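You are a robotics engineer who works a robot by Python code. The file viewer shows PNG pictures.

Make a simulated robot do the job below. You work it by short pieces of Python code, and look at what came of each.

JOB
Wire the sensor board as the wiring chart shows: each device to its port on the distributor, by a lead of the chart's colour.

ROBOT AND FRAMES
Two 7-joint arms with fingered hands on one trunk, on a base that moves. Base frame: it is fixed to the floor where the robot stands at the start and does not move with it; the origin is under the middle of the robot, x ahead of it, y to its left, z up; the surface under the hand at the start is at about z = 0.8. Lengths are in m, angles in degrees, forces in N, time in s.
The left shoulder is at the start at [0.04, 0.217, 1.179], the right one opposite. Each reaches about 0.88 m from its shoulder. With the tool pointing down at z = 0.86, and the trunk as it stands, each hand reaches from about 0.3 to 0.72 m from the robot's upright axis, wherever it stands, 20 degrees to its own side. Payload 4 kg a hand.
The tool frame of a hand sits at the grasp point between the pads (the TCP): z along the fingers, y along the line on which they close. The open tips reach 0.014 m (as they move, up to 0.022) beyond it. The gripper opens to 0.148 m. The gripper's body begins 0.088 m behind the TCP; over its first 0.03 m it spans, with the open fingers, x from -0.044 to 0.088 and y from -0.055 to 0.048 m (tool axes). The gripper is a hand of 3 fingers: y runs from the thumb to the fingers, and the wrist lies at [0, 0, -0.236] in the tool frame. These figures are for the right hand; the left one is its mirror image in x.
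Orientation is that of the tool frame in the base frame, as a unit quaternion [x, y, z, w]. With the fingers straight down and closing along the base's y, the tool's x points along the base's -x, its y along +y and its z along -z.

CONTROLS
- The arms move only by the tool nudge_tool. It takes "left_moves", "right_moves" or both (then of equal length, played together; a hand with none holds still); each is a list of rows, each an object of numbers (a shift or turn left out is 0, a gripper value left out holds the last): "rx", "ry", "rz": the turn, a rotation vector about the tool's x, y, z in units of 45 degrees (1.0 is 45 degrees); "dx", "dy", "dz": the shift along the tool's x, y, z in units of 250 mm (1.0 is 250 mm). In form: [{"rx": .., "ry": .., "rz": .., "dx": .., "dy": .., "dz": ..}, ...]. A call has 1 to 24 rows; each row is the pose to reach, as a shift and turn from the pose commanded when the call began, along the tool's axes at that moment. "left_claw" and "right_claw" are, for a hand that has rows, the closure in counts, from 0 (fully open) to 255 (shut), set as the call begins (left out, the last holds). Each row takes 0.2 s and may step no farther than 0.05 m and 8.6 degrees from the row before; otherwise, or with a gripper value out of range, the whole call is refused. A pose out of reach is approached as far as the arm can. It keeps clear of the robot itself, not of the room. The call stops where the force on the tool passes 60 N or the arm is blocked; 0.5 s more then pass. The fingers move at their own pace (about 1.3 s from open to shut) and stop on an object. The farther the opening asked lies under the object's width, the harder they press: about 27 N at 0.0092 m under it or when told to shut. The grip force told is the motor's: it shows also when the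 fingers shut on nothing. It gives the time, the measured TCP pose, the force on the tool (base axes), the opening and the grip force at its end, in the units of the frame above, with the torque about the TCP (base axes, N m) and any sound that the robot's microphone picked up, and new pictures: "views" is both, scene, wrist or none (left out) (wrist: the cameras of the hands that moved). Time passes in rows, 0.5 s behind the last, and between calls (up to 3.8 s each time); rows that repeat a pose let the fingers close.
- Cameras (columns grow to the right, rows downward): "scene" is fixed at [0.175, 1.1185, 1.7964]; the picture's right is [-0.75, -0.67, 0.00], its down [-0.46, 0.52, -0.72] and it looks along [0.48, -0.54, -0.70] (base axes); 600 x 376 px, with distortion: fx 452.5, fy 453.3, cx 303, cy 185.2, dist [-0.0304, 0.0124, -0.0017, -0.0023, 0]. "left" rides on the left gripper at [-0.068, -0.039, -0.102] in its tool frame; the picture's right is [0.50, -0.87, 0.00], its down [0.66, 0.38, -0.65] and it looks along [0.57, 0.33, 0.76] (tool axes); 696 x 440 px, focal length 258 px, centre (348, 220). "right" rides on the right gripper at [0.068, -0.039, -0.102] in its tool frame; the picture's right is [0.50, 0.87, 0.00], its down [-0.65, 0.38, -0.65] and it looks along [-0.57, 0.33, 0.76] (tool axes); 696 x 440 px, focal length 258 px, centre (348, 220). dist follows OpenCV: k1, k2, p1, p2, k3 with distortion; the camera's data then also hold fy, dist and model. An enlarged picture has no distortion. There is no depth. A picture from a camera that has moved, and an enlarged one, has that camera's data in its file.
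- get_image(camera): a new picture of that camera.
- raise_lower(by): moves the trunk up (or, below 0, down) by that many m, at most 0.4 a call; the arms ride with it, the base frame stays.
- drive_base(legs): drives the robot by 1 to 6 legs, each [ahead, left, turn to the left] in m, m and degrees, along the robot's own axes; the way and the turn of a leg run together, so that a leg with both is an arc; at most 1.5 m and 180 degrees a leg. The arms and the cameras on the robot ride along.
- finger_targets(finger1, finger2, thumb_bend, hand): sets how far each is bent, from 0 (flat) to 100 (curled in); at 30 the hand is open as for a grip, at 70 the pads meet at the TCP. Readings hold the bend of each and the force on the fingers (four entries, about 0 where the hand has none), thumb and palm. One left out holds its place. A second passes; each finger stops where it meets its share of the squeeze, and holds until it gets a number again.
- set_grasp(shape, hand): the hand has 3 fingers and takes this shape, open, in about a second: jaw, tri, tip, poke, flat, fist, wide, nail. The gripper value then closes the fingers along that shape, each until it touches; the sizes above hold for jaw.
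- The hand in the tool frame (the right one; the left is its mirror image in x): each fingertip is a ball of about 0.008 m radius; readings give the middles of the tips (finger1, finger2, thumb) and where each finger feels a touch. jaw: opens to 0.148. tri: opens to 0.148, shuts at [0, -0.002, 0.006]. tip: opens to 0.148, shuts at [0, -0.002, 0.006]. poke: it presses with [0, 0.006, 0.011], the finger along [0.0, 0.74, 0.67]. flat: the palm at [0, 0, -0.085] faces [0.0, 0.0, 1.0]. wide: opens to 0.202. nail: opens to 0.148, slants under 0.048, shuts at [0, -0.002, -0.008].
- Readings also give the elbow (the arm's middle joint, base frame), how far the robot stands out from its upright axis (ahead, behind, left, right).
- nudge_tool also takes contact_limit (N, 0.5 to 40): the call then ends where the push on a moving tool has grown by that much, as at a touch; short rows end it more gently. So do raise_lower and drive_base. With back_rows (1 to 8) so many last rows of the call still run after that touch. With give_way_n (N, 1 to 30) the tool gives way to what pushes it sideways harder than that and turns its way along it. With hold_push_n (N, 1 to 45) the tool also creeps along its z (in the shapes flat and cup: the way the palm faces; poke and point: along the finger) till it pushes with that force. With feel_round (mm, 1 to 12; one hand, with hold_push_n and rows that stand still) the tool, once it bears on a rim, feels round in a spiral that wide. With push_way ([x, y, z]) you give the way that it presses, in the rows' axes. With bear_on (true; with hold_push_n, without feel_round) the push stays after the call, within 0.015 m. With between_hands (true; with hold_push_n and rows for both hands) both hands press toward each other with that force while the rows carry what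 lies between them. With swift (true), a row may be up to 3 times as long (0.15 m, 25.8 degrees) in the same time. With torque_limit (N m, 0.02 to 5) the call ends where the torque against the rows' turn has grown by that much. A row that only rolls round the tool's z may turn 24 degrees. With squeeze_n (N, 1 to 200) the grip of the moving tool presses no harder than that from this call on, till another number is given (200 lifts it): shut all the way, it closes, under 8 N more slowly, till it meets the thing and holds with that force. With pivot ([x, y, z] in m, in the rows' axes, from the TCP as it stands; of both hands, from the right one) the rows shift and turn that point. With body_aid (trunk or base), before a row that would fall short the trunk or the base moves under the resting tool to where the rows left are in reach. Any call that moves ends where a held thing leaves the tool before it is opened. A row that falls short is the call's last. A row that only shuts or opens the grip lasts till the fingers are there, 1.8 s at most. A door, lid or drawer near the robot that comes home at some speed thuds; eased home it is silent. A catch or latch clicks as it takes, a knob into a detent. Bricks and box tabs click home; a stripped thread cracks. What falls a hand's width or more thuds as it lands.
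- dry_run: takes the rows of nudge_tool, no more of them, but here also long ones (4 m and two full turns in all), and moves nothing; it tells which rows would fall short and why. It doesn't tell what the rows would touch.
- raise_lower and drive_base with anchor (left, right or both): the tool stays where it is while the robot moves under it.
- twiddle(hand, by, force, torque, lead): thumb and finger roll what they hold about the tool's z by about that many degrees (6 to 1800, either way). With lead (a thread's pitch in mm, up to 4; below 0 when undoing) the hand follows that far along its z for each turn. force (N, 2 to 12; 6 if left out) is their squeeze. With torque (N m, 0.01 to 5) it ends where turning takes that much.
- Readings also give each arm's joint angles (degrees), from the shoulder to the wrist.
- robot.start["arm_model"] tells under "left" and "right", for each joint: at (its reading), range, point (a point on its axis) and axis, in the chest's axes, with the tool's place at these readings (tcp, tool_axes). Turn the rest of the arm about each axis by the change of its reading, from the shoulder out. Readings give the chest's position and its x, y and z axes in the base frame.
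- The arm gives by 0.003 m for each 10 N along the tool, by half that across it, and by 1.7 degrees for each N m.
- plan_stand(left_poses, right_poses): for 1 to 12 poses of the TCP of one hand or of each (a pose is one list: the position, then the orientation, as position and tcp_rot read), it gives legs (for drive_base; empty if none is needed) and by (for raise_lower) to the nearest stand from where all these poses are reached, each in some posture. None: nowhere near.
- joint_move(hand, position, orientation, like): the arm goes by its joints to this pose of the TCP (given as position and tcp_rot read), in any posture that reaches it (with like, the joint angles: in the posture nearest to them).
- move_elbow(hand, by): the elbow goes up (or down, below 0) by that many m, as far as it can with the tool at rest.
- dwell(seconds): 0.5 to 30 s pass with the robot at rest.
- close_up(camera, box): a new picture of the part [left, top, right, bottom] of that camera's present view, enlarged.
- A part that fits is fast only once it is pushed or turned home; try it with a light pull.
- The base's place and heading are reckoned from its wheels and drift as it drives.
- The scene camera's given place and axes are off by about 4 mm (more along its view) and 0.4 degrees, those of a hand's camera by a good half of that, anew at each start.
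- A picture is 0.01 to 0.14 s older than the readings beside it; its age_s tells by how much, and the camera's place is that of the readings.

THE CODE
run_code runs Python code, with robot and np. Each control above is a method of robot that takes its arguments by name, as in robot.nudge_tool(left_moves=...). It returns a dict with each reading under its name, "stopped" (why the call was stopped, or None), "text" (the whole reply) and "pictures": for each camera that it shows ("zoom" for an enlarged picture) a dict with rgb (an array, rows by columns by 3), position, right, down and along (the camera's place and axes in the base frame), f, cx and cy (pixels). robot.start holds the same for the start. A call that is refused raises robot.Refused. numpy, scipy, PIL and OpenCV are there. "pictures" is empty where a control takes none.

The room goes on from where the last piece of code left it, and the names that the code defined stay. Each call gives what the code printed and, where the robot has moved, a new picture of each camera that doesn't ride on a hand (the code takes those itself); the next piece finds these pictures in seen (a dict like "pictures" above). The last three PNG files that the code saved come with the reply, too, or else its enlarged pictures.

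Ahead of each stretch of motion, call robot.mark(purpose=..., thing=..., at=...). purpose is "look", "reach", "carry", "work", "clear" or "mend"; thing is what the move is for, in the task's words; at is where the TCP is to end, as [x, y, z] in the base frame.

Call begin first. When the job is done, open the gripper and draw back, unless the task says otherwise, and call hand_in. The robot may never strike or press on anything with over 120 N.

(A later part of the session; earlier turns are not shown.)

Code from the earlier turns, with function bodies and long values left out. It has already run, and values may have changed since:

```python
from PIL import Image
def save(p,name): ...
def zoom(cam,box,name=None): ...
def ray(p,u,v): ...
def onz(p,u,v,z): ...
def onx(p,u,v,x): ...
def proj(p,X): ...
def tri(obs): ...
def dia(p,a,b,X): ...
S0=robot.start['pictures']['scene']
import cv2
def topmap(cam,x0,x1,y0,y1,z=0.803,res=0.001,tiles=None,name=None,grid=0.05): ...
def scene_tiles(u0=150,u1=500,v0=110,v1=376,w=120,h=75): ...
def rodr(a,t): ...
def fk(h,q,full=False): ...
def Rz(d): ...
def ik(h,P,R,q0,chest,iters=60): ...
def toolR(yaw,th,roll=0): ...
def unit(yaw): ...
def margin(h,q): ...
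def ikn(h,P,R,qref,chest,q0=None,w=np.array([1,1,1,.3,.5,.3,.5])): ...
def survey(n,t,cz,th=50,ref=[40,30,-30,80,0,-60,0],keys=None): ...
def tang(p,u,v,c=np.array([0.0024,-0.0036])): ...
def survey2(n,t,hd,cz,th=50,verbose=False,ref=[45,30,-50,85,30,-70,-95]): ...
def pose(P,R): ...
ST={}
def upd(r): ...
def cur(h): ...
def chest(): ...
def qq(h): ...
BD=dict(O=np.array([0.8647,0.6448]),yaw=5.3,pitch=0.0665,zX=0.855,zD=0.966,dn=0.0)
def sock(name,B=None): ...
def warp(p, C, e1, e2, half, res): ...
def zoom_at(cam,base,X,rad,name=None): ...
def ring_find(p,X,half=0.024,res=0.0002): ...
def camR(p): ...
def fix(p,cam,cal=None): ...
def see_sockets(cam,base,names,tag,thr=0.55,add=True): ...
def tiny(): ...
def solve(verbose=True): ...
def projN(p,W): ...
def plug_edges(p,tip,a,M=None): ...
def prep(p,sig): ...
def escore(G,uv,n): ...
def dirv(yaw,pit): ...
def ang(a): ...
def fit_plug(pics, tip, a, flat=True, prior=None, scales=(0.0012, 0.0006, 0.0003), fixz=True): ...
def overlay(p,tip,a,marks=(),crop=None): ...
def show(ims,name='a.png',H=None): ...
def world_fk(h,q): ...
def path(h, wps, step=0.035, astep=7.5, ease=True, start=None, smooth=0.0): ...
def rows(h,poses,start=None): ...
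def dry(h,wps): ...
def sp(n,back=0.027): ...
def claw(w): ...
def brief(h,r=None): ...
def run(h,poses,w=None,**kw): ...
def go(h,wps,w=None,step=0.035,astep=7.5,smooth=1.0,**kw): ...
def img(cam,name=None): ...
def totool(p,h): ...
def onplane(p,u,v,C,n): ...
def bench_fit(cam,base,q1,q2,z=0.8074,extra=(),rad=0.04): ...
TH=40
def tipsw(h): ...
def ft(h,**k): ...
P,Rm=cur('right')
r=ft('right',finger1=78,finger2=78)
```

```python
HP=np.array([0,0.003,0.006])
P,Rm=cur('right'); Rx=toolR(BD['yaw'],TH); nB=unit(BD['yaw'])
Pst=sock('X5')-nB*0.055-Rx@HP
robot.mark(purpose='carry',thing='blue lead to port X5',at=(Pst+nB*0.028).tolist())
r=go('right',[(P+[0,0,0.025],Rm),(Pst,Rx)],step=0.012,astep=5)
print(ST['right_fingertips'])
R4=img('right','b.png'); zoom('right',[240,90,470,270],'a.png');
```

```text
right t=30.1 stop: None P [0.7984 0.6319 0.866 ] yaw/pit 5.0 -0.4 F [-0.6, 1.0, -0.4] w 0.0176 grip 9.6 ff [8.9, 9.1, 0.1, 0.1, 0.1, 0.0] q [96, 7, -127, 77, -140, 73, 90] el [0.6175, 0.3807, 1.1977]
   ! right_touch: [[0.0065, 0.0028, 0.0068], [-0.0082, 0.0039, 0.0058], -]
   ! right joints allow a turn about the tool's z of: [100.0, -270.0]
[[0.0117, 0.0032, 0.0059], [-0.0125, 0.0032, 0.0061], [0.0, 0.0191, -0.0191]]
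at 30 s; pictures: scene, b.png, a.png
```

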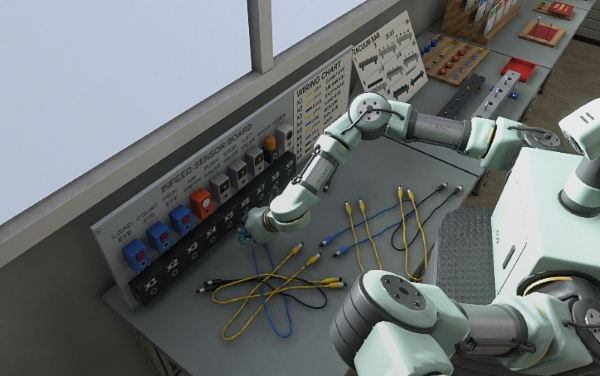

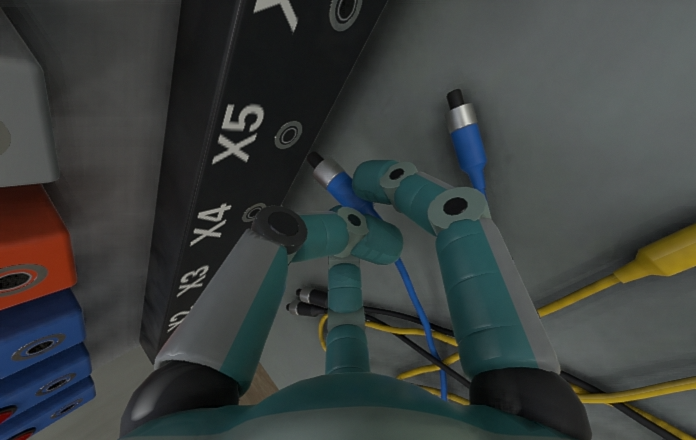

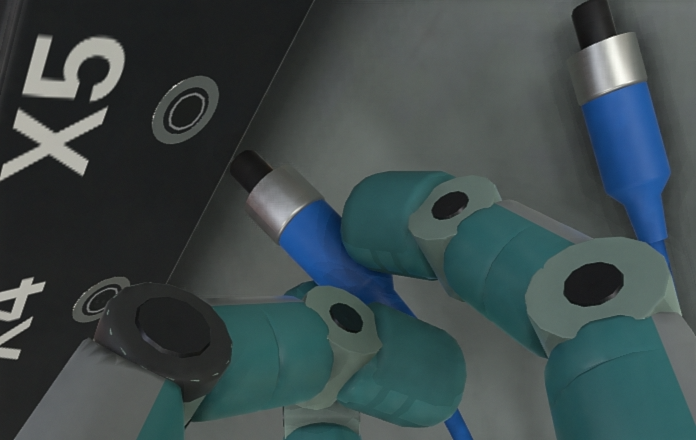

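```python
see_sockets('right',R4,['X3','X4','X5','X6','D1','D2','D3','D4','D5'],5); solve()
P,Rm=cur('right'); C=P+Rm@np.array([-0.0005,0.003,0.006]); a0=Rm@np.array([0,-np.cos(np.radians(TH)),np.sin(np.radians(TH))])
pz=fix(zoom_at('right',fix(R4,'right'),C+a0*0.018,0.022),'right'); psn=fix(zoom_at('scene',fix(S0,'scene'),C+a0*0.018,0.03),'scene')
def mkprior(C,sig=0.0015,k=0.01):
    def pr(t,b):
        d=C-t; d=d-(d@b)*b; return k*(d@d)/sig**2
    return pr
t,a,s=fit_plug([pz],C+a0*0.035,a0,flat=False,prior=mkprior(C)); print(t,ang(a),s,'s_pinch',(t-C)@a,'off',Rm.T@(C-t-((C-t)@a)*a))
print('socket',sock('X5'),'tip rel (n,t,z)',Rz(-BD['yaw'])@(t-sock('X5')))
show([overlay(pz,t,a),overlay(psn,t,a)])
```

```text
right X4(0.56 +0.0 +0.6) X5(0.81 -0.3 +0.7) D1(0.77 +0.8 +1.0) D2(0.77 +0.5 +1.1) D3(0.83 +0.2 +1.1)
{'O': [0.855, 0.6368], 'yaw': 5.0007, 'pitch': 0.0659, 'zX': 0.8603, 'zD': 0.9701, 'dn': -0.0004} sd [0.001  0.0009 0.1477 0.0001 0.0012 0.0011 0.0003]
{'left': [-0.0, -0.0, -0.0, -0.0, -0.0, -0.0], 'right': [-1.0, -0.8, -0.2, -0.2, 3.3, -3.9], 'scene': [-3.6, 2.4, 3.8, 1.9, 12.6, -5.1]}
rms 0.7640403344673025 view corr max [0.3965 0.1395 0.4832 1.4422 0.8942 1.6053]
[0.8355 0.6338 0.8605] (np.float64(3.4096168048536417), np.float64(4.009378848348104)) 0.35099188753094035 s_pinch 0.03561594445880795 off [-0.0008 -0.0009 -0.0012]
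socket [0.855  0.6368 0.8603] tip rel (n,t,z) [-0.0197 -0.0012  0.0002]
at 30 s; pictures: a.png
```

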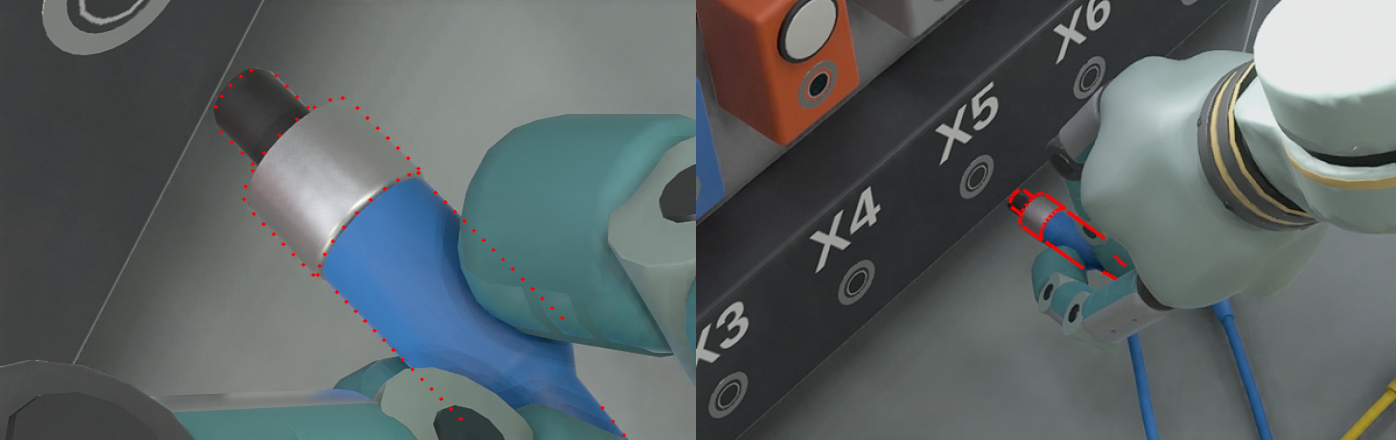

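```python
R4f=fix(R4,'right'); t2=onz(R4f,455,92,0.8074); e2=onz(R4f,481,190,0.8074); a2=(t2-e2)/np.linalg.norm(t2-e2)
pq=fix(zoom_at('right',R4f,t2-0.028*a2,0.033),'right')
t2,a2,s=fit_plug([pq],t2,a2); print(t2,ang(a2),s)
v=pq['position']-t2; u=v-(v@a2)*a2; u/=np.linalg.norm(u); w=np.cross(a2,u)
im=warp(pq,t2-0.028*a2,-a2,w,(0.034,0.012),0.00007)
im=np.clip((im/255.)**0.6*255,0,255).astype(np.uint8).copy()
for s in range(0,61,5):
    x=int(round((0.034-0.028+s/1000)/0.00007)); cv2.line(im,(x,0),(x,15),(255,0,0),1); cv2.putText(im,str(s),(x-8,30),0,0.4,(255,0,0),1)
for rr in (-7.5,-7,-4,0,4,7,7.5):
    y=int(round((0.012+rr/1000)/0.00007))
    for x in range(0,im.shape[1],24): cv2.line(im,(x,y),(x+4,y),(255,0,0),1)
Image.fromarray(im).save('a.png'); print('view angle',np.degrees(np.arctan2(v@a2+0.02,v@u)))
```

```text
[0.8139 0.5691 0.8074] (np.float64(-25.619466419533605), np.float64(0.0)) 0.47590483780891885
view angle -5.383174380892176
at 30 s; pictures: a.png
```

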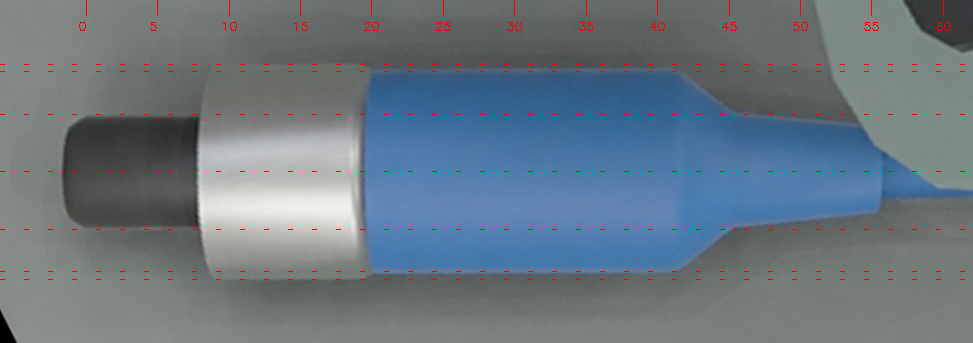

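```python
PM=dict(sn=0.010,sr=0.021,sb=0.0428,se=0.0567,rn=0.0038,rr=0.0075,rb=0.007)
def plug_edges(p,tip,a,M=None):
    M=M or PM; v=np.array(p['position'])-tip; vp=v-(v@a)*a; d=np.linalg.norm(vp); u=vp/d; w=np.cross(a,u)
    P=[];T=[];lab=[]; front=(v@a)>0; smax=p.get('smax',1)
    hid=p.get('hid',0 if (v@a)>-0.01 else (M['rr']*0.87)*abs(v@a+0.01)/d)
    parts=[(0.0018,max(0.0025,M['sn']-0.0008-hid),M['rn'],M['rn'],5,0),(M['sn']+0.0012,M['sr']-0.001,M['rr'],M['rr'],7,1),(M['sr']+0.0015,min(smax,M['sb']-0.002),M['rb'],M['rb'],14 if smax>0.04 else 8,2)]
    if smax>0.05: parts.append((M['se']-0.009,M['se']-0.001,0.0038,0.003,4,3))
    for s0,s1,r0,r1,n,l in parts:
        s=np.linspace(s0,s1,n); r=np.linspace(r0,r1,n); c=r/d
        for sg in (1,-1):
            P.append(tip-s[:,None]*a+(r*c)[:,None]*u+(sg*r*np.sqrt(1-c*c))[:,None]*w); T.append(np.tile(a,(n,1))); lab+=[l]*n
    for s,r,sg,n,l,am in ((0.0005,0.0033,-1 if front else 1,5,4,50),(M['sn']+0.0002,M['rr']-0.0002,1,9,5,70),(M['sr'],M['rr']-0.0002,1,11,6,70)):
        ph=np.radians(np.linspace(-am,am,n))[:,None]
        P.append(tip-s*a+r*(sg*np.cos(ph)*u+np.sin(ph)*w)); T.append(-sg*np.sin(ph)*u+np.cos(ph)*w); lab+=[l]*n
    P=np.vstack(P);T=np.vstack(T); uv=projN(p,P); t=projN(p,P+T*1e-4)-uv; t/=np.linalg.norm(t,axis=1)[:,None]
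    return uv,np.c_[-t[:,1],t[:,0]],np.array(lab)
pz['smax']=0.029; psn['smax']=0.029
for pics,pr in (([pz],None),([pz],mkprior(C,k=0.003)),([psn],mkprior(C)),([pz,psn],None)):
    t,a,s=fit_plug(pics,C+a0*0.036,a0,flat=False,prior=pr,scales=(0.001,0.0005,0.00022)); print(np.round(ang(a),1),round(s,3),'s_pinch',round((t-C)@a,4),'off',Rm.T@(C-t-((C-t)@a)*a),'tip rel',Rz(-BD['yaw'])@(t-sock('X5')))
show([overlay(pz,t,a),cv2.resize(overlay(psn,t,a)[120:300,260:440],None,fx=2.4,fy=2.4)])
```

```text
[3.2 4.4] 0.463 s_pinch 0.0375 off [ 0.0004 -0.002  -0.0028] tip rel [-0.0176 -0.0003 -0.0014]
[3.9 3.4] 0.452 s_pinch 0.0369 off [-0.0007 -0.0011 -0.0014] tip rel [-0.0184 -0.0008 -0.0004]
[5.7 3.9] 0.398 s_pinch 0.0357 off [ 0.0003 -0.0003 -0.0004] tip rel [-0.0197  0.0013  0.0012]
[4.3 3.1] 0.844 s_pinch 0.0371 off [-0.0004 -0.0015 -0.002 ] tip rel [-0.0181 -0.0003 -0.0012]
at 30 s; pictures: a.png
```

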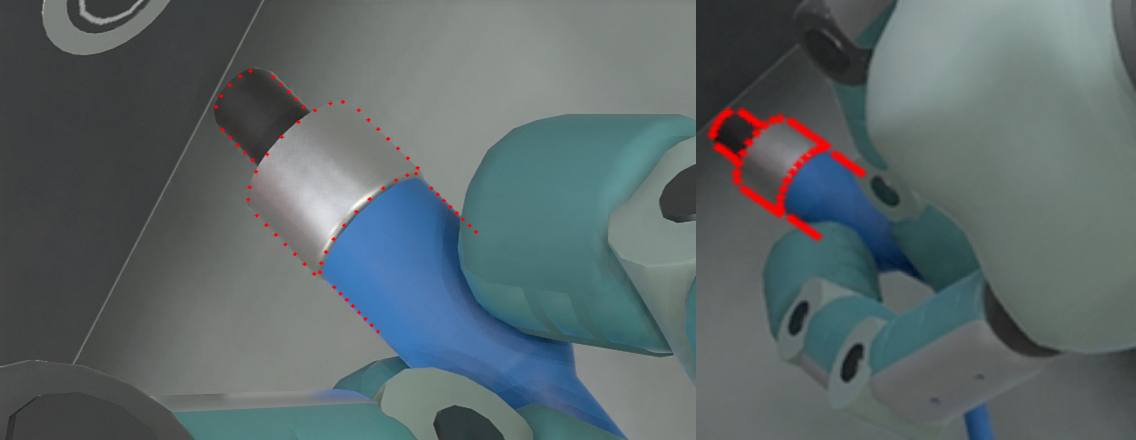

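```python
def sethold(h,t,a):
    P,Rm=cur(h); HOLD[h]=(Rm.T@(t-P),Rm.T@a)
HOLD={}
def aim(h,n,gap,off=(0,0),R0=None,keep=0.0):
    tt,at=HOLD[h]; Rm=cur(h)[1] if R0 is None else R0; a=Rm@at; nB=unit(BD['yaw'])
    ax=np.cross(a,nB); s=np.linalg.norm(ax); Rn=(rodr(ax/s,max(0,np.arctan2(s,a@nB)-np.radians(keep))) if s>1e-9 else np.eye(3))@Rm
    return sock(n)-nB*gap+unit(BD['yaw']+90)*off[0]+np.array([0,0,off[1]])-Rn@tt,Rn
def rel(h,n):
    P,Rm=cur(h); tt,at=HOLD[h]; y,p=ang(Rm@at)
    return np.r_[np.round(1000*Rz(-BD['yaw'])@(P+Rm@tt-sock(n)),1),round(y-BD['yaw'],1),round(p,1)]
def measure(h,n,scene=True,scales=(0.001,0.0005,0.00022),name='a.png',k=0.002,other=None,hid=None):
    P,Rm=cur(h); tt,at=HOLD[h]; t0=P+Rm@tt; a0=Rm@at
    base=fix(img(h),h); pics=[fix(zoom_at(h,base,t0-a0*0.016,0.022),h)]
    if scene: pics.append(fix(zoom_at('scene',fix(S0,'scene'),t0-a0*0.016,0.03),'scene'))
    if other: pics.append(fix(zoom_at(other,fix(img(other),other),t0-a0*0.016,0.03),other))
    for p in pics: p['smax']=0.029
    t,a,s=fit_plug(pics,t0,a0,flat=False,prior=mkprior(t0-a0*0.036,k=k),scales=scales)
    old=rel(h,n); sethold(h,t,a); print('was',old,'now (n,t,z mm, yaw, pitch)',rel(h,n),'score %.2f'%s,'tool',HOLD[h][0],HOLD[h][1])
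    ims=[overlay(pics[0],t,a,[sock(n)])]
    for p in pics[1:]:
        c=proj(p,t0-a0*0.012).astype(int); q=dict(p); x0=int(np.clip(c[0]-80,0,p['rgb'].shape[1]-160)); y0=int(np.clip(c[1]-80,0,p['rgb'].shape[0]-160))
        q['rgb']=cv2.resize(np.asarray(p['rgb']).astype(np.uint8)[y0:y0+160,x0:x0+160],None,fx=2.75,fy=2.75,interpolation=cv2.INTER_CUBIC); q['f']=p['f']*2.75; q['cx']=(p['cx']-x0+.5)*2.75-.5; q['cy']=(p['cy']-y0+.5)*2.75-.5
        ims.append(overlay(q,t,a,[sock(n)]))
    show(ims,name,H=330); return base
sethold('right',t,a)
r=go('right',[aim('right','X5',0.003)],step=0.006)
b=measure('right','X5'); see_sockets('right',img('right'),['X5'],6,add=False); see_sockets('scene',S0,['X5'],6,add=False)
```

```text
right t=31.6 stop: None P [0.8113 0.6325 0.8703] yaw/pit 5.5 -3.2 F [-0.5, 0.4, 0.1] w 0.0177 grip 8.9 ff [8.9, 9.0, 0.0, 0.0, 0.1, 0.0] q [95, 8, -125, 72, -135, 70, 83] el [0.6214, 0.3727, 1.1939]
   ! right_touch: [[0.0059, 0.0037, 0.0068], [-0.0076, 0.0038, 0.006], -]
   ! right joints allow a turn about the tool's z of: [110.0, -260.0]
was [-5.6 -0.4  1.2 -0.3  0.3] now (n,t,z mm, yaw, pitch) [-3.8 -0.2  0.7 -0.6  0.7] score 0.74 tool [ 0.0002 -0.0265  0.0315] [ 0.0197 -0.8074  0.5897]
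right 
scene
at 32 s; pictures: scene, a.png
```

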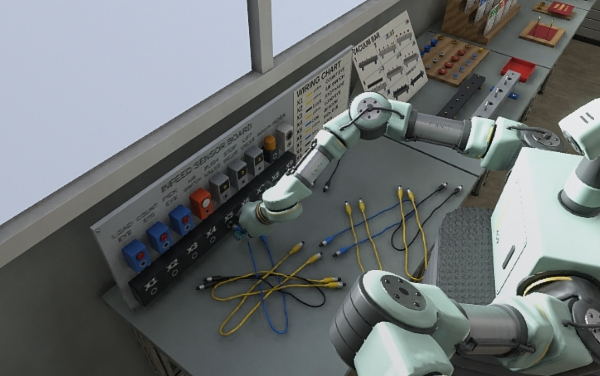

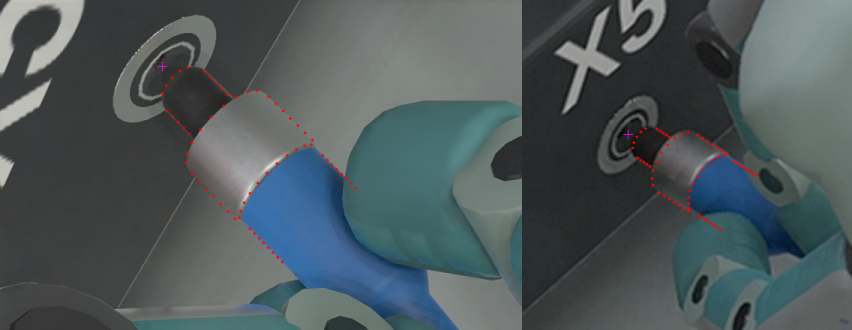

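```python
g=robot.get_image(camera='right'); print([k for k in g if k!='pictures'])
pt=totool(g['pictures']['right'],'right'); print(pt['position'],pt['along'])
P,Rm=cur('right'); d=nB*0.0165+unit(95)*0.0002+[0,0,-0.0006]
robot.mark(purpose='work',thing='blue lead into port X5',at=(P+d).tolist())
r=run('right',[(P+nB*s+unit(95)*0.0002+[0,0,-0.0006],Rm) for s in (0.002,0.005,0.008,0.011,0.014,0.0165)],contact_limit=10)
print(rel('right','X5'),ST['right_fingertips'],ST['right_torque'])
b=measure('right','X5')
```

```text
['stopped', 'text', 'taken']
[ 0.068  -0.0406 -0.1011] [-0.565   0.3263  0.7578]
right t=34.0 stop: None P [0.8256 0.636  0.8699] yaw/pit 5.7 -3.7 F [-9.2, 0.1, -0.4] w 0.0166 grip 10.1 ff [10.3, 10.1, 0.1, 0.0, 0.0, 0.0] q [94, 8, -124, 67, -133, 69, 79] el [0.6215, 0.3749, 1.1861]
   ! right_touch: [[0.0068, 0.0072, 0.0068], [-0.0077, 0.0069, 0.0064], -]
   ! right joints allow a turn about the tool's z of: [110.0, -260.0]
[10.7  2.1 -0.  -0.4  0.2] [[0.0132, 0.0072, 0.0069], [-0.0123, 0.0058, 0.008], [0.0, 0.0191, -0.0191]] [0.01, 0.08, -0.02]
was [10.7  2.1 -0.  -0.4  0.2] now (n,t,z mm, yaw, pitch) [11.8  1.5 -0.8  2.6  2.3] score 0.49 tool [ 0.0008 -0.027   0.0328] [-0.0339 -0.8283  0.5592]
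at 34 s; pictures: scene, a.png
```

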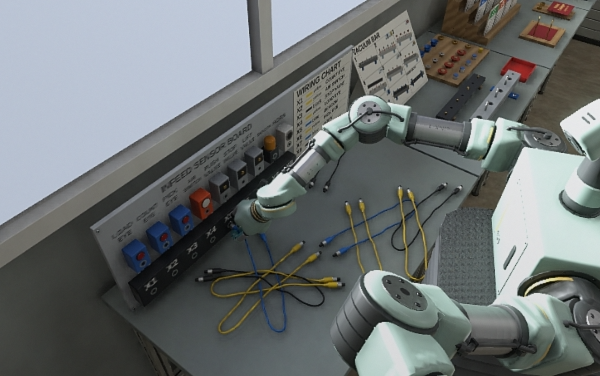

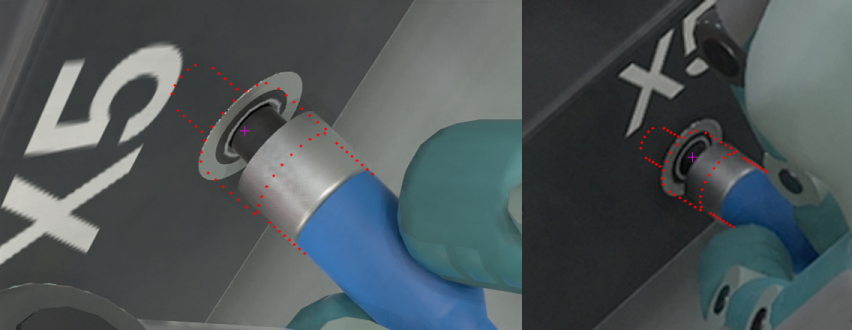

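```python
def depth(cam,n,name=None,extra=False):
    S=sock(n); nB=unit(BD['yaw']); p=fix(zoom_at(cam,fix(img(cam) if cam!='scene' else S0,cam),S-nB*0.01,0.024 if cam!='scene' else 0.03),cam); p['smax']=0.029
    v=p['position']-S; u=v-(v@nB)*nB; u/=np.linalg.norm(u); w=np.cross(nB,u)
    G=prep(p,max(0.8,0.0003*p['f']/(-v@p['along']))); Gx=np.ascontiguousarray(G[...,:3]); Gy=np.ascontiguousarray(G[...,3:]); best=(0,0,0)
    for d in np.arange(-0.006,0.014,0.0002):
        for o in (-0.001,-0.0005,0,0.0005,0.001):
            uv,nn,l=plug_edges(p,S+nB*d+w*o,nB); k=np.isin(l,(1,2,5,6)); U=uv[None,k,0].astype(np.float32); V=uv[None,k,1].astype(np.float32)
            m=np.linalg.norm(cv2.remap(Gx,U,V,1)[0]*nn[k,:1]+cv2.remap(Gy,U,V,1)[0]*nn[k,1:],axis=1); s=(m/(m+40)).mean()
            if s>best[0]: best=(s,d,o)
    print(cam,n,'nose in by %.1f mm (score %.2f)'%(best[1]*1000,best[0]))
    im=overlay(p,S+nB*best[1]+w*best[2],nB,[S])
    if name: show([im],name,H=300)
    return im
depth('right','X5')
P,Rm=cur('right')
r=run('right',[(P+nB*s,Rm) for s in (0.002,0.004,0.006,0.008)],contact_limit=9)
print(rel('right','X5'),ST['right_fingertips'],ST['right_torque'])
depth('right','X5','a.png');
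```

```text
right X5 nose in by 4.0 mm (score 0.47)
right t=35.8 stop: None P [0.8336 0.6355 0.8709] yaw/pit 5.7 -3.6 F [-8.0, -0.1, 2.5] w 0.0158 grip 9.2 ff [9.7, 9.1, 0.0, 0.1, 0.1, 0.1] q [94, 7, -124, 65, -132, 68, 76] el [0.6205, 0.3763, 1.1859]
   ! right_touch: [[0.0073, 0.009, 0.0079], [-0.0074, 0.0058, 0.0076], -]
   ! right joints allow a turn about the tool's z of: [110.0, -250.0]
[19.7  0.3  0.3  2.6  2.4] [[0.0112, 0.0085, 0.0076], [-0.0123, 0.0044, 0.006], [0.0, 0.0191, -0.0191]] [-0.04, 0.08, 0.05]
right X5 nose in by 4.4 mm (score 0.33)
at 36 s; pictures: scene, a.png
```

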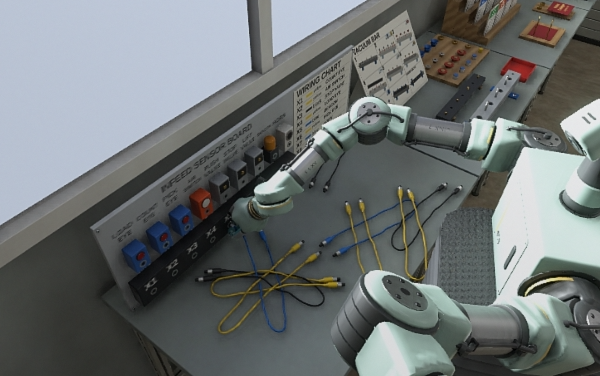

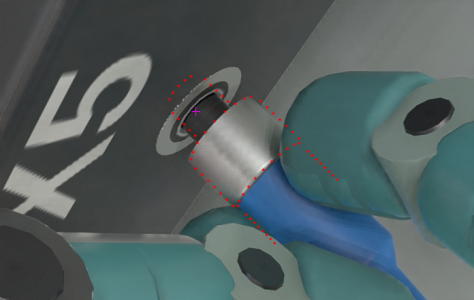

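```python
P,Rm=cur('right'); sethold('right',sock('X5')+nB*0.004,nB)
b=measure('right','X5',k=0.0003)
pk=zoom('scene',[312,228,342,250],'b.png')
zoom_at('right',fix(img('right'),'right'),sock('X6'),0.02,'c.png');
```

```text
was [ 4. -0.  0. -0.  0.] now (n,t,z mm, yaw, pitch) [ 5.3  3.2 -6.2  5.9 -5.2] score 0.58 tool [-0.0022 -0.0115  0.0294] [-0.0888 -0.7444  0.6618]
at 36 s; pictures: a.png, b.png, c.png
```

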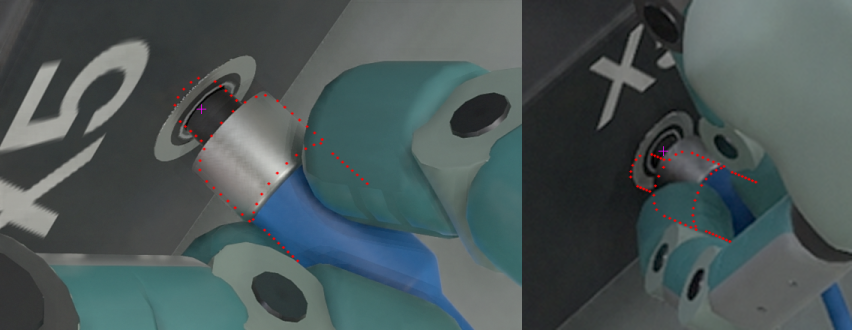

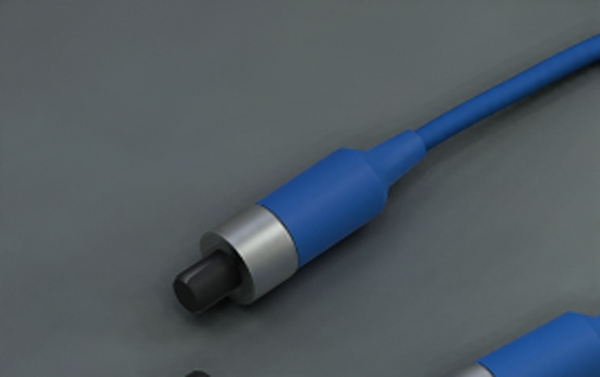

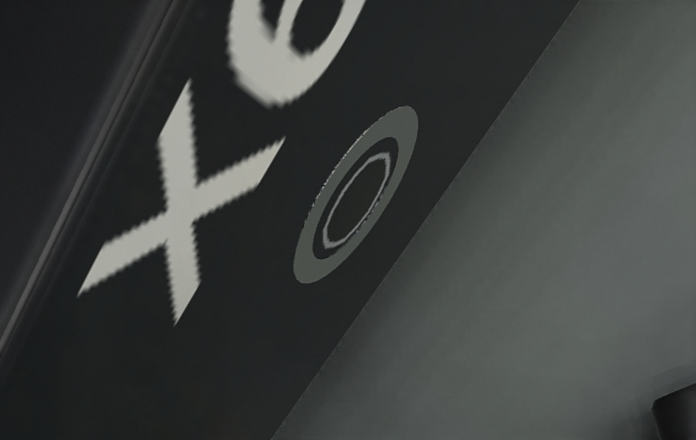

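```python
P,Rm=cur('right')
robot.mark(purpose='work',thing='blue lead into port X5',at=(P+nB*0.006).tolist())
r=run('right',[(P-nB*s,Rm) for s in (0.002,0.004)])
r=ft('right',finger1=90,finger2=90)
depth('right','X5','a.png'); zoom_at('scene',fix(S0,'scene'),sock('X5')-nB*0.015,0.03,'b.png');
```

```text
right t=36.9 stop: None P [0.8335 0.6352 0.8703] yaw/pit 5.6 -3.5 F [-3.8, -1.5, 2.5] w 0.0164 grip 8.3 ff [8.5, 8.1, 0.0, 0.1, 0.0, 0.1] q [94, 8, -124, 66, -132, 68, 77] el [0.6218, 0.3753, 1.1854]
   ! right_touch: [[0.0065, 0.0072, 0.0084], [-0.0073, 0.0052, 0.008], -]
   ! right joints allow a turn about the tool's z of: [110.0, -250.0]
right t=37.9 P [0.8341 0.6363 0.8698] F [-3.0, 0.0, 1.4] ff [8.1, 8.9, 0.1, 0.0, 0.1, 0.0] grip 8.6 tips [[0.0111, 0.0029, 0.0053], [-0.0112, 0.0019, 0.0056], [0.0004, 0.0194, -0.021]] [69.0, 69.0, 92.0] z [0.8638 0.8642 0.8751] ['right_touch: [[0.007, 0.0035, 0.0072], [-0.0075, 0.0039, 0.0088], -]']
right X5 nose in by 10.6 mm (score 0.29)
at 38 s; pictures: scene, a.png, b.png
```

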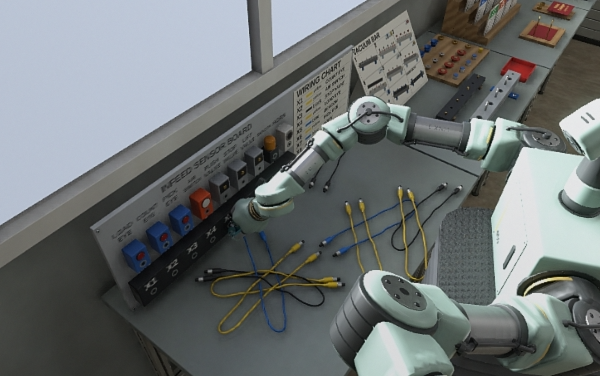

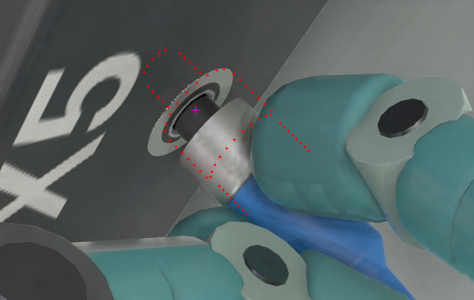

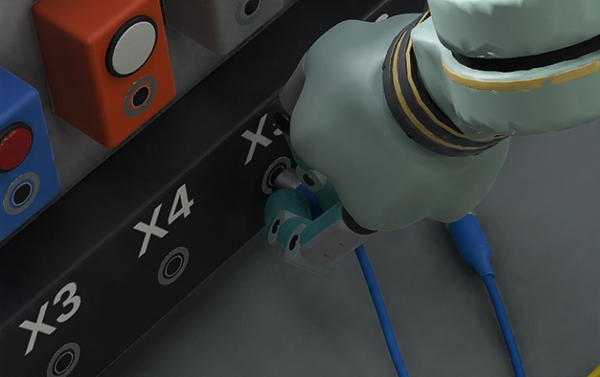

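```python
P,Rm=cur('right')
r=run('right',[(P+nB*s+[0,0,0.001],Rm) for s in (0.002,0.004,0.006,0.008)],contact_limit=16)
print(ST['right_fingertips'],ST['right_torque'])
depth('right','X5','a.png'); zoom_at('scene',fix(S0,'scene'),sock('X5')-nB*0.015,0.03,'b.png');
```

```text
right t=39.4 stop: None P [0.8372 0.6351 0.8702] yaw/pit 5.7 -3.8 F [-10.0, -2.6, 3.4] w 0.0172 grip 11.0 ff [11.6, 10.7, 0.0, 0.1, 0.0, 0.0] q [94, 7, -123, 64, -131, 68, 75] el [0.6183, 0.3787, 1.181]
   ! right_touch: [[0.0072, 0.0057, 0.0083], [-0.0075, 0.0064, 0.0115], -]
   ! right joints allow a turn about the tool's z of: [120.0, -250.0]
[[0.0109, 0.0048, 0.0061], [-0.0109, 0.0037, 0.0052], [0.0004, 0.0194, -0.021]] [-0.03, 0.12, -0.01]
right X5 nose in by 4.0 mm (score 0.27)
at 39 s; pictures: scene, a.png, b.png
```

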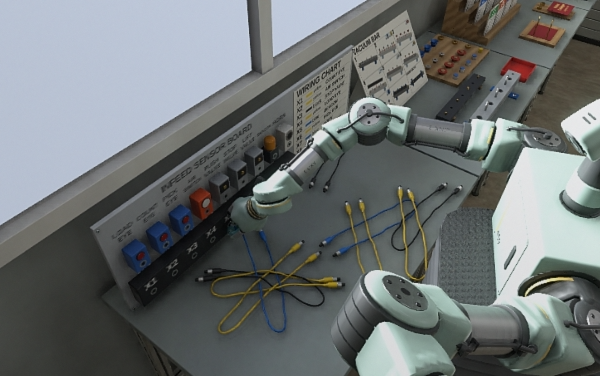

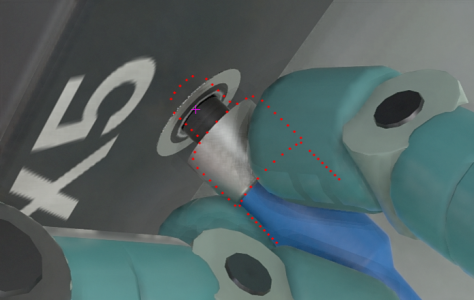

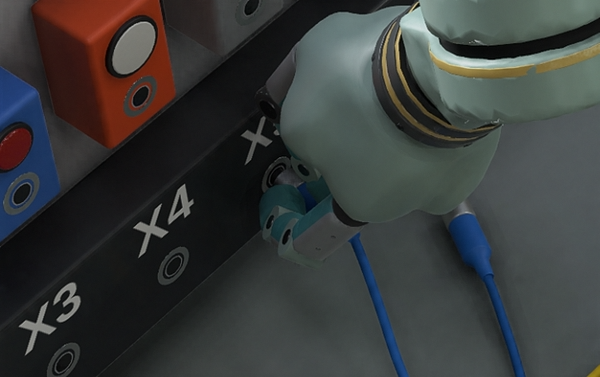

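```python
S=sock('X5'); base=fix(img('right'),'right'); p=fix(zoom_at('right',base,S-nB*0.022,0.032),'right')
o1=overlay(p,S+nB*0.004,nB,[S]); 
v=p['position']-S; u=v-(v@nB)*nB; u/=np.linalg.norm(u); w=np.cross(nB,u); print('u',u,'w',w)
im=warp(p,S-nB*0.02,-nB,w,(0.034,0.016),0.00007); im=np.clip((im/255.)**0.55*255,0,255).astype(np.uint8).copy()
for s in range(-10,56,5):
    x=int(round((0.034-0.02+s/1000)/0.00007)); cv2.line(im,(x,0),(x,15),(255,0,0),1); cv2.putText(im,str(s),(x-8,30),0,0.4,(255,0,0),1)
for rr in (-7.5,-3.8,0,3.8,7.5):
    y=int(round((0.016+rr/1000)/0.00007))
    for x in range(0,im.shape[1],24): cv2.line(im,(x,y),(x+4,y),(255,0,0),1)
Image.fromarray(im).save('b.png'); show([o1])
```

```text
u [ 0.0432 -0.4964  0.867 ] w [ 0.0752 -0.8638 -0.4983]
at 39 s; pictures: b.png, a.png
```

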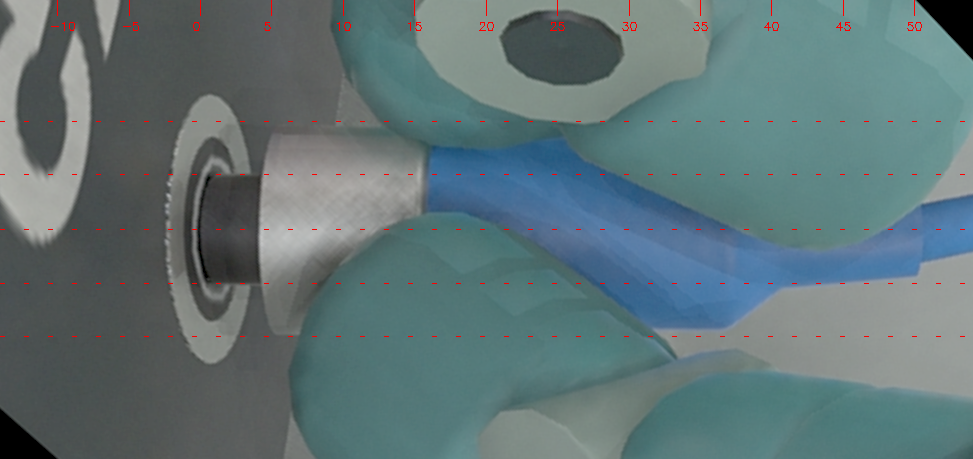

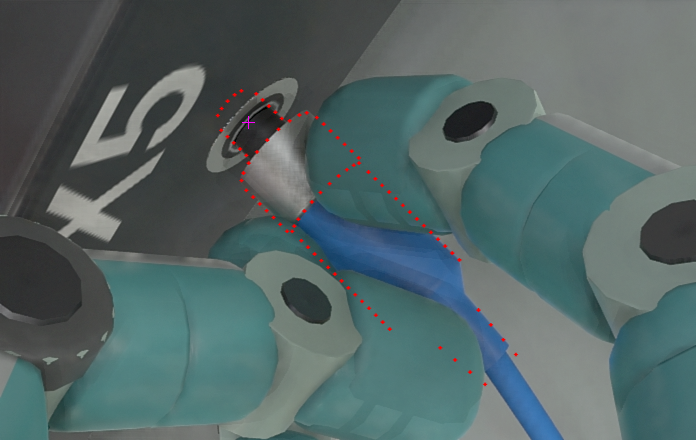

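```python
P,Rm=cur('right')
robot.mark(purpose='work',thing='blue lead into port X5',at=(S-nB*0.036-Rm@np.array([0,0.002,0.006])).tolist())
r=run('right',[(P-nB*0.003,Rm),(P-nB*0.005,Rm)])
r=ft('right',finger1=63,finger2=63)
def axisview(cam,n,name='b.png',L=0.034):
    S=sock(n); base=fix(img(cam) if cam!='scene' else S0,cam); p=fix(zoom_at(cam,base,S-nB*0.022,0.034),cam)
    v=p['position']-S; u=v-(v@nB)*nB; u/=np.linalg.norm(u); w=np.cross(nB,u); res=0.0001
    im=warp(p,S-nB*0.024,-nB,w,(L,0.014),res); im=np.clip((im/255.)**0.55*255,0,255).astype(np.uint8).copy()
    for s in range(-5,56,5):
        x=int(round((L-0.024+s/1000)/res)); cv2.line(im,(x,0),(x,15),(255,0,0),1); cv2.putText(im,str(s),(x-8,28),0,0.4,(255,0,0),1)
    for rr in (-7.5,0,7.5):
        y=int(round((0.014+rr/1000)/res))
        for x in range(0,im.shape[1],24): cv2.line(im,(x,y),(x+4,y),(255,0,0),1)
    if name: Image.fromarray(im).save(name)
    return im
show([axisview('right','X5',None),axisview('scene','X5',None)])
```

```text
right t=40.1 stop: None P [0.836  0.6352 0.8712] yaw/pit 5.5 -3.5 F [-4.5, -0.1, 1.4] w 0.0176 grip 9.4 ff [9.6, 9.9, 0.0, 0.0, 0.0, 0.0] q [94, 7, -124, 65, -132, 68, 76] el [0.6157, 0.3806, 1.1848]
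   ! right_touch: [[0.0069, 0.0045, 0.0077], [-0.0071, 0.005, 0.011], -]
   ! right joints allow a turn about the tool's z of: [110.0, -250.0]
right t=41.2 P [0.8384 0.6368 0.8701] F [0.5, -0.6, -0.3] ff [0.1, 0.0, 0.1, 0.0, 0.1, 0.0] grip 0.0 tips [[0.0202, 0.0114, 0.0056], [-0.0177, 0.0107, 0.0055], [0.0003, 0.0191, -0.0174]] [63.0, 63.0, 90.0] z [0.8587 0.8594 0.8726] []
at 41 s; pictures: scene, a.png
```

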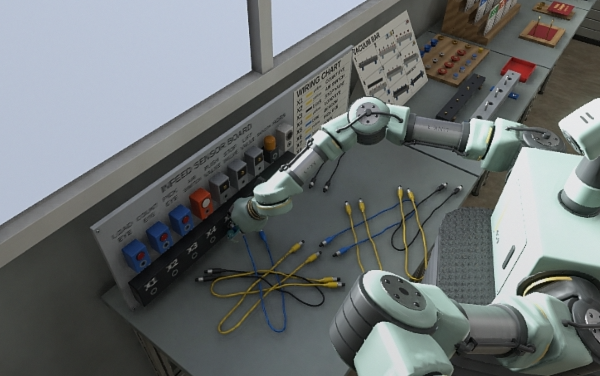

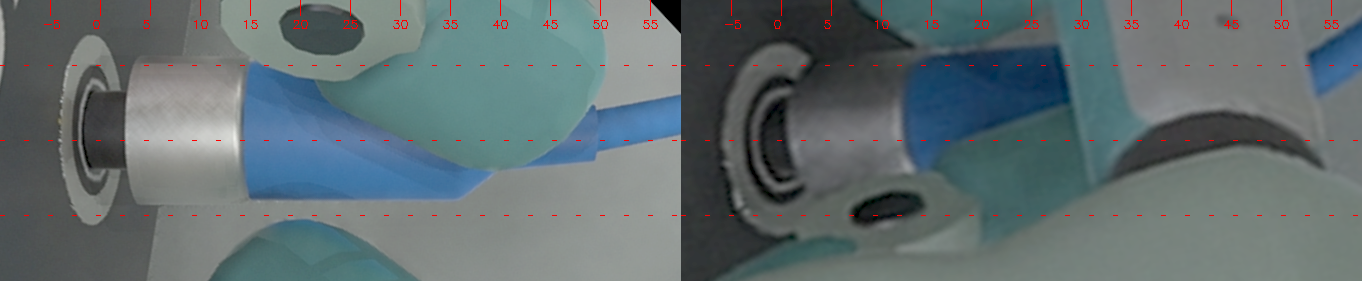

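```python
P,Rm=cur('right'); tB=unit(BD['yaw']+90)
Pn=S-nB*0.0445+tB*0.0005+[0,0,-0.001]-Rm@np.array([0,0.002,0.006])
r=go('right',[(Pn,Rm)],step=0.01)
r=ft('right',finger1=78,finger2=78)
show([axisview('right','X5',None),axisview('scene','X5',None)])
```

```text
right t=42.9 stop: None P [0.807  0.6323 0.8656] yaw/pit 5.7 -3.3 F [0.7, -0.2, 0.1] w 0.0158 grip 0.1 ff [0.1, 0.0, 0.0, 0.1, 0.0, 0.0] q [95, 8, -125, 73, -136, 71, 84] el [0.6192, 0.3725, 1.1914]
   ! right joints allow a turn about the tool's z of: [110.0, -260.0]
right t=44.1 P [0.8058 0.6318 0.8653] F [-4.1, 0.4, 0.0] ff [10.1, 11.0, 0.1, 0.1, 0.0, 0.1] grip 10.1 tips [[0.0067, 0.0009, 0.0013], [-0.008, 0.0009, 0.0007], [-0.0001, 0.0196, -0.0217]] [72.0, 72.0, 91.0] z [0.8637 0.8642 0.8711] ['right_touch: [[0.0031, 0.0017, 0.0086], [-0.0021, 0.0027, 0.0091], -]']
at 44 s; pictures: scene, a.png
```

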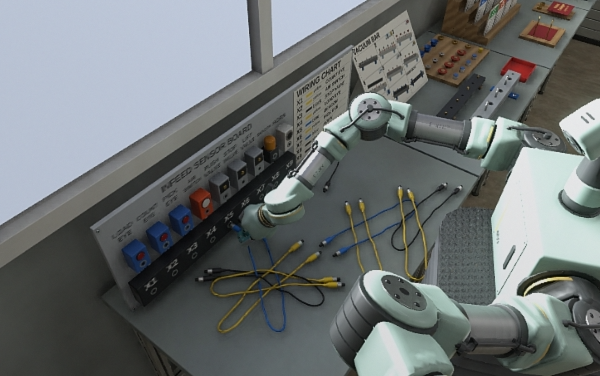

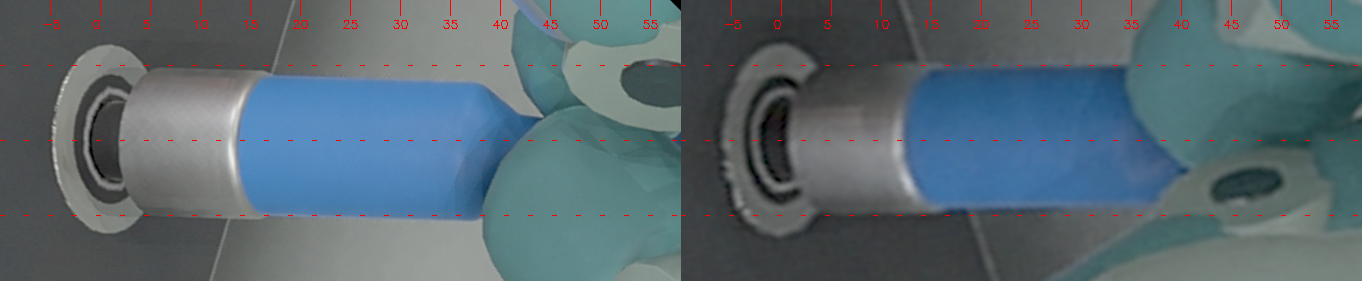

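```python
P,Rm=cur('right')
r=run('right',[(P+nB*s,Rm) for s in (0.002,0.004,0.006,0.008,0.010)],contact_limit=18)
print(ST['right_fingertips'],ST['right_torque'])
show([axisview('right','X5',None),axisview('scene','X5',None)])
```

```text
right t=45.5 stop: None P [0.8084 0.6341 0.8647] yaw/pit 5.9 -4.0 F [-14.0, -1.1, -0.8] w 0.0143 grip 14.1 ff [13.4, 14.9, 0.0, 0.1, 0.1, 0.0] q [94, 8, -124, 71, -135, 70, 82] el [0.6209, 0.3731, 1.1872]
   ! right_touch: [[0.0039, 0.0054, 0.0083], [-0.002, 0.006, 0.0082], -]
   ! right joints allow a turn about the tool's z of: [110.0, -260.0]
[[0.0078, 0.005, 0.0012], [-0.0059, 0.004, 0.0009], [0.0008, 0.0193, -0.0237]] [0.0, 0.15, -0.02]
at 45 s; pictures: scene, a.png
```

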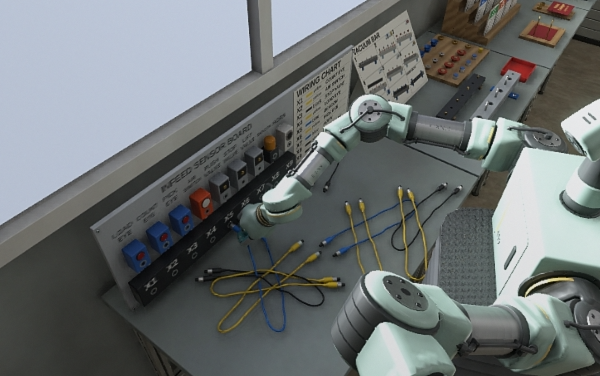

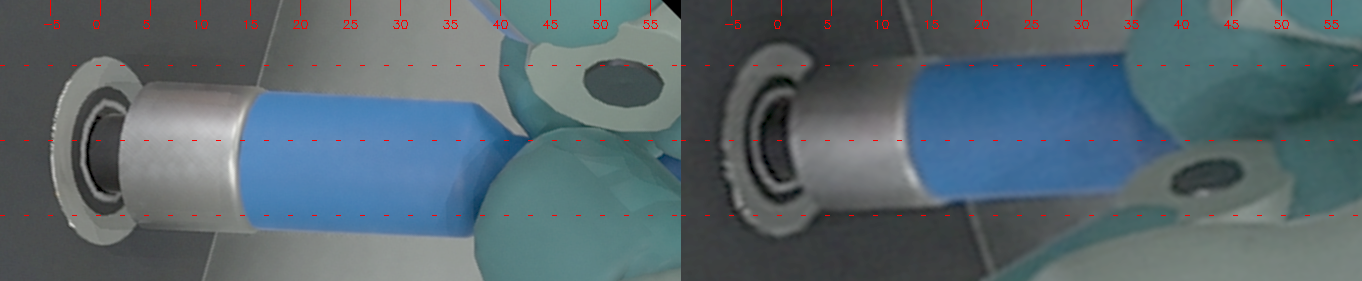

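```python
P,Rm=cur('right')
r=run('right',[(P+nB*s+[0,0,z],Rm) for s,z in ((0.002,0.002),(0.004,0.003),(0.006,0.0035),(0.008,0.004),(0.010,0.0045))],contact_limit=14)
print(ST['right_fingertips'],ST['right_torque'])
show([axisview('right','X5',None),axisview('scene','X5',None)])
```

```text
right t=47.0 stop: None P [0.8175 0.6352 0.8696] yaw/pit 5.7 -4.3 F [-19.0, -2.0, 0.4] w 0.0136 grip 18.4 ff [18.5, 18.2, 0.0, 0.0, 0.0, 0.0] q [94, 8, -124, 69, -133, 70, 79] el [0.6164, 0.3757, 1.185]
   ! right_touch: [[0.0037, 0.0076, 0.0078], [-0.0022, 0.0078, 0.0079], -]
   ! right joints allow a turn about the tool's z of: [110.0, -260.0]
   ! heard: snap
[[0.0084, 0.0063, 0.0013], [-0.0068, 0.0057, 0.0019], [0.0004, 0.0202, -0.0213]] [0.0, 0.26, -0.02]
at 47 s; pictures: scene, a.png
```

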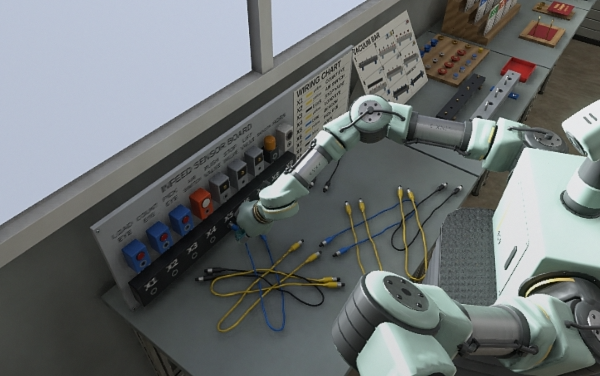

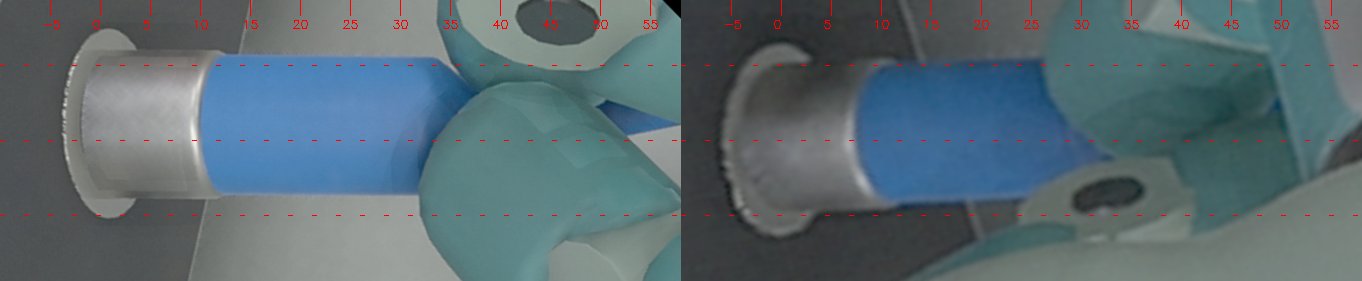

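```python
P,Rm=cur('right')
r=run('right',[(P-nB*s+[0,0,-z],Rm) for s,z in ((0.007,0.0015),(0.014,0.003),(0.019,0.004),(0.022,0.0045))])
print(ST['right_fingertips'])
show([axisview('right','X5',None),axisview('scene','X5',None)])
```

```text
right t=48.1 stop: None P [0.8092 0.6324 0.8653] yaw/pit 5.6 -3.4 F [5.7, 1.5, -1.6] w 0.0173 grip 11.5 ff [10.4, 11.9, 0.0, 0.0, 0.1, 0.1] q [95, 8, -124, 73, -136, 71, 84] el [0.6191, 0.3723, 1.1907]
   ! right_touch: [[0.0041, -0.0013, 0.0068], [-0.0019, -0.0007, 0.0064], -]
   ! right joints allow a turn about the tool's z of: [110.0, -260.0]
[[0.0079, -0.0019, 0.0], [-0.0066, -0.0024, 0.0001], [0.0004, 0.0202, -0.0213]]
at 48 s; pictures: scene, a.png
```

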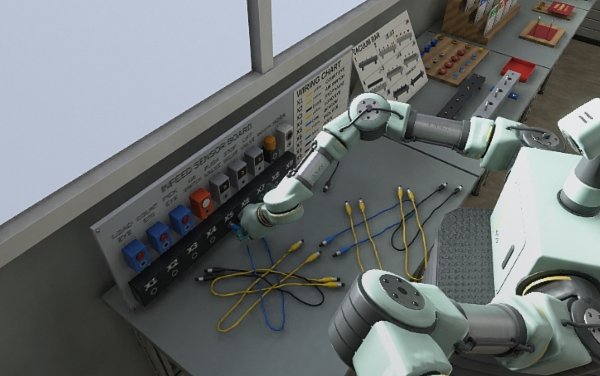

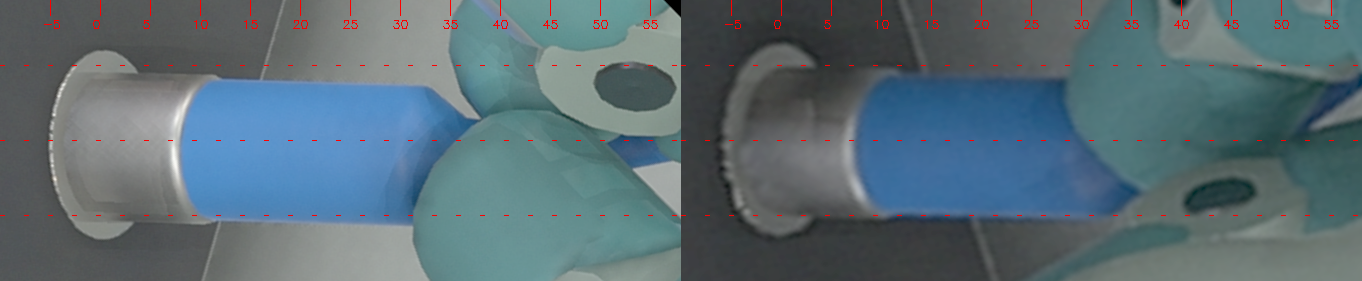

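```python
robot.mark(purpose='clear',thing='blue lead in port X5',at=[0.76,0.6,0.92])
r=ft('right',finger1=61,finger2=61)
T=[fix(p,'scene') for p in scene_tiles(170,480,150,376)]
topmap('scene',0.40,0.88,0.0,0.98,tiles=T,name='b.png',res=0.0009)
P,Rm=cur('right')
def pickpose(t,yaw,th,s=0.049,roll=0):
    R=toolR(yaw,th,roll); return np.array(t)-s*unit(yaw)-R@np.array([0,0.005,0.006]),R
def inspose(n,th,gap):
    R=toolR(BD['yaw'],th); return sock(n)-nB*(0.049+gap)-R@np.array([0,0.002,0.004]),R
up=lambda w,z: (w[0]+[0,0,z],w[1])
c1=pickpose([0.657,0.50,0.8074],80,45); n1=pickpose([0.828,0.345,0.8074],108,40,roll=-10); 
k2=pickpose([0.80,0.77,0.8074],55,45)
print('C1'); dry('right',[(P+[-0.03,0,0.05],Rm),up(c1,0.06),c1,up(c1,0.06),inspose('X7',45,0.03),inspose('X7',45,-0.01)])
print('N1'); dry('right',[(P+[-0.05,0,0.07],Rm),up(n1,0.08),n1,up(n1,0.06),inspose('X8',40,0.03),inspose('X8',40,-0.01)]);
```

```text
right t=49.4 P [0.805  0.6326 0.8653] F [0.0, 0.2, 0.0] ff [0.0, 0.0, 0.1, 0.1, 0.1, 0.1] grip 0.1 tips [[0.0226, 0.0119, 0.0066], [-0.0212, 0.0115, 0.006], [-0.0003, 0.0197, -0.0207]] [61.0, 61.0, 89.0] z [0.8528 0.8537 0.8702] []
C1
right hand would fall short: row 5, 6 (row 5: joint 5 at its end (1 is at the shoulder); short by 0.091 m and 48.0 degrees; another posture of the arm reaches the last pose; with body_aid the robot looks for a place from which the rows are in reach)
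right fingertips at the last pose, as now bent (base frame): [[0.824, 0.479, 0.852], [0.82, 0.522, 0.852], [0.797, 0.499, 0.865]]
N1
right hand would fall short: row 5 (row 5: joint 5 at its end (1 is at the shoulder); short by 0.033 m and 23.0 degrees; another posture of the arm reaches the last pose; with body_aid the robot looks for a place from which the rows are in reach)
right fingertips at the last pose, as now bent (base frame): [[0.829, 0.414, 0.852], [0.825, 0.456, 0.852], [0.804, 0.433, 0.868]]
at 49 s; pictures: scene, b.png
```

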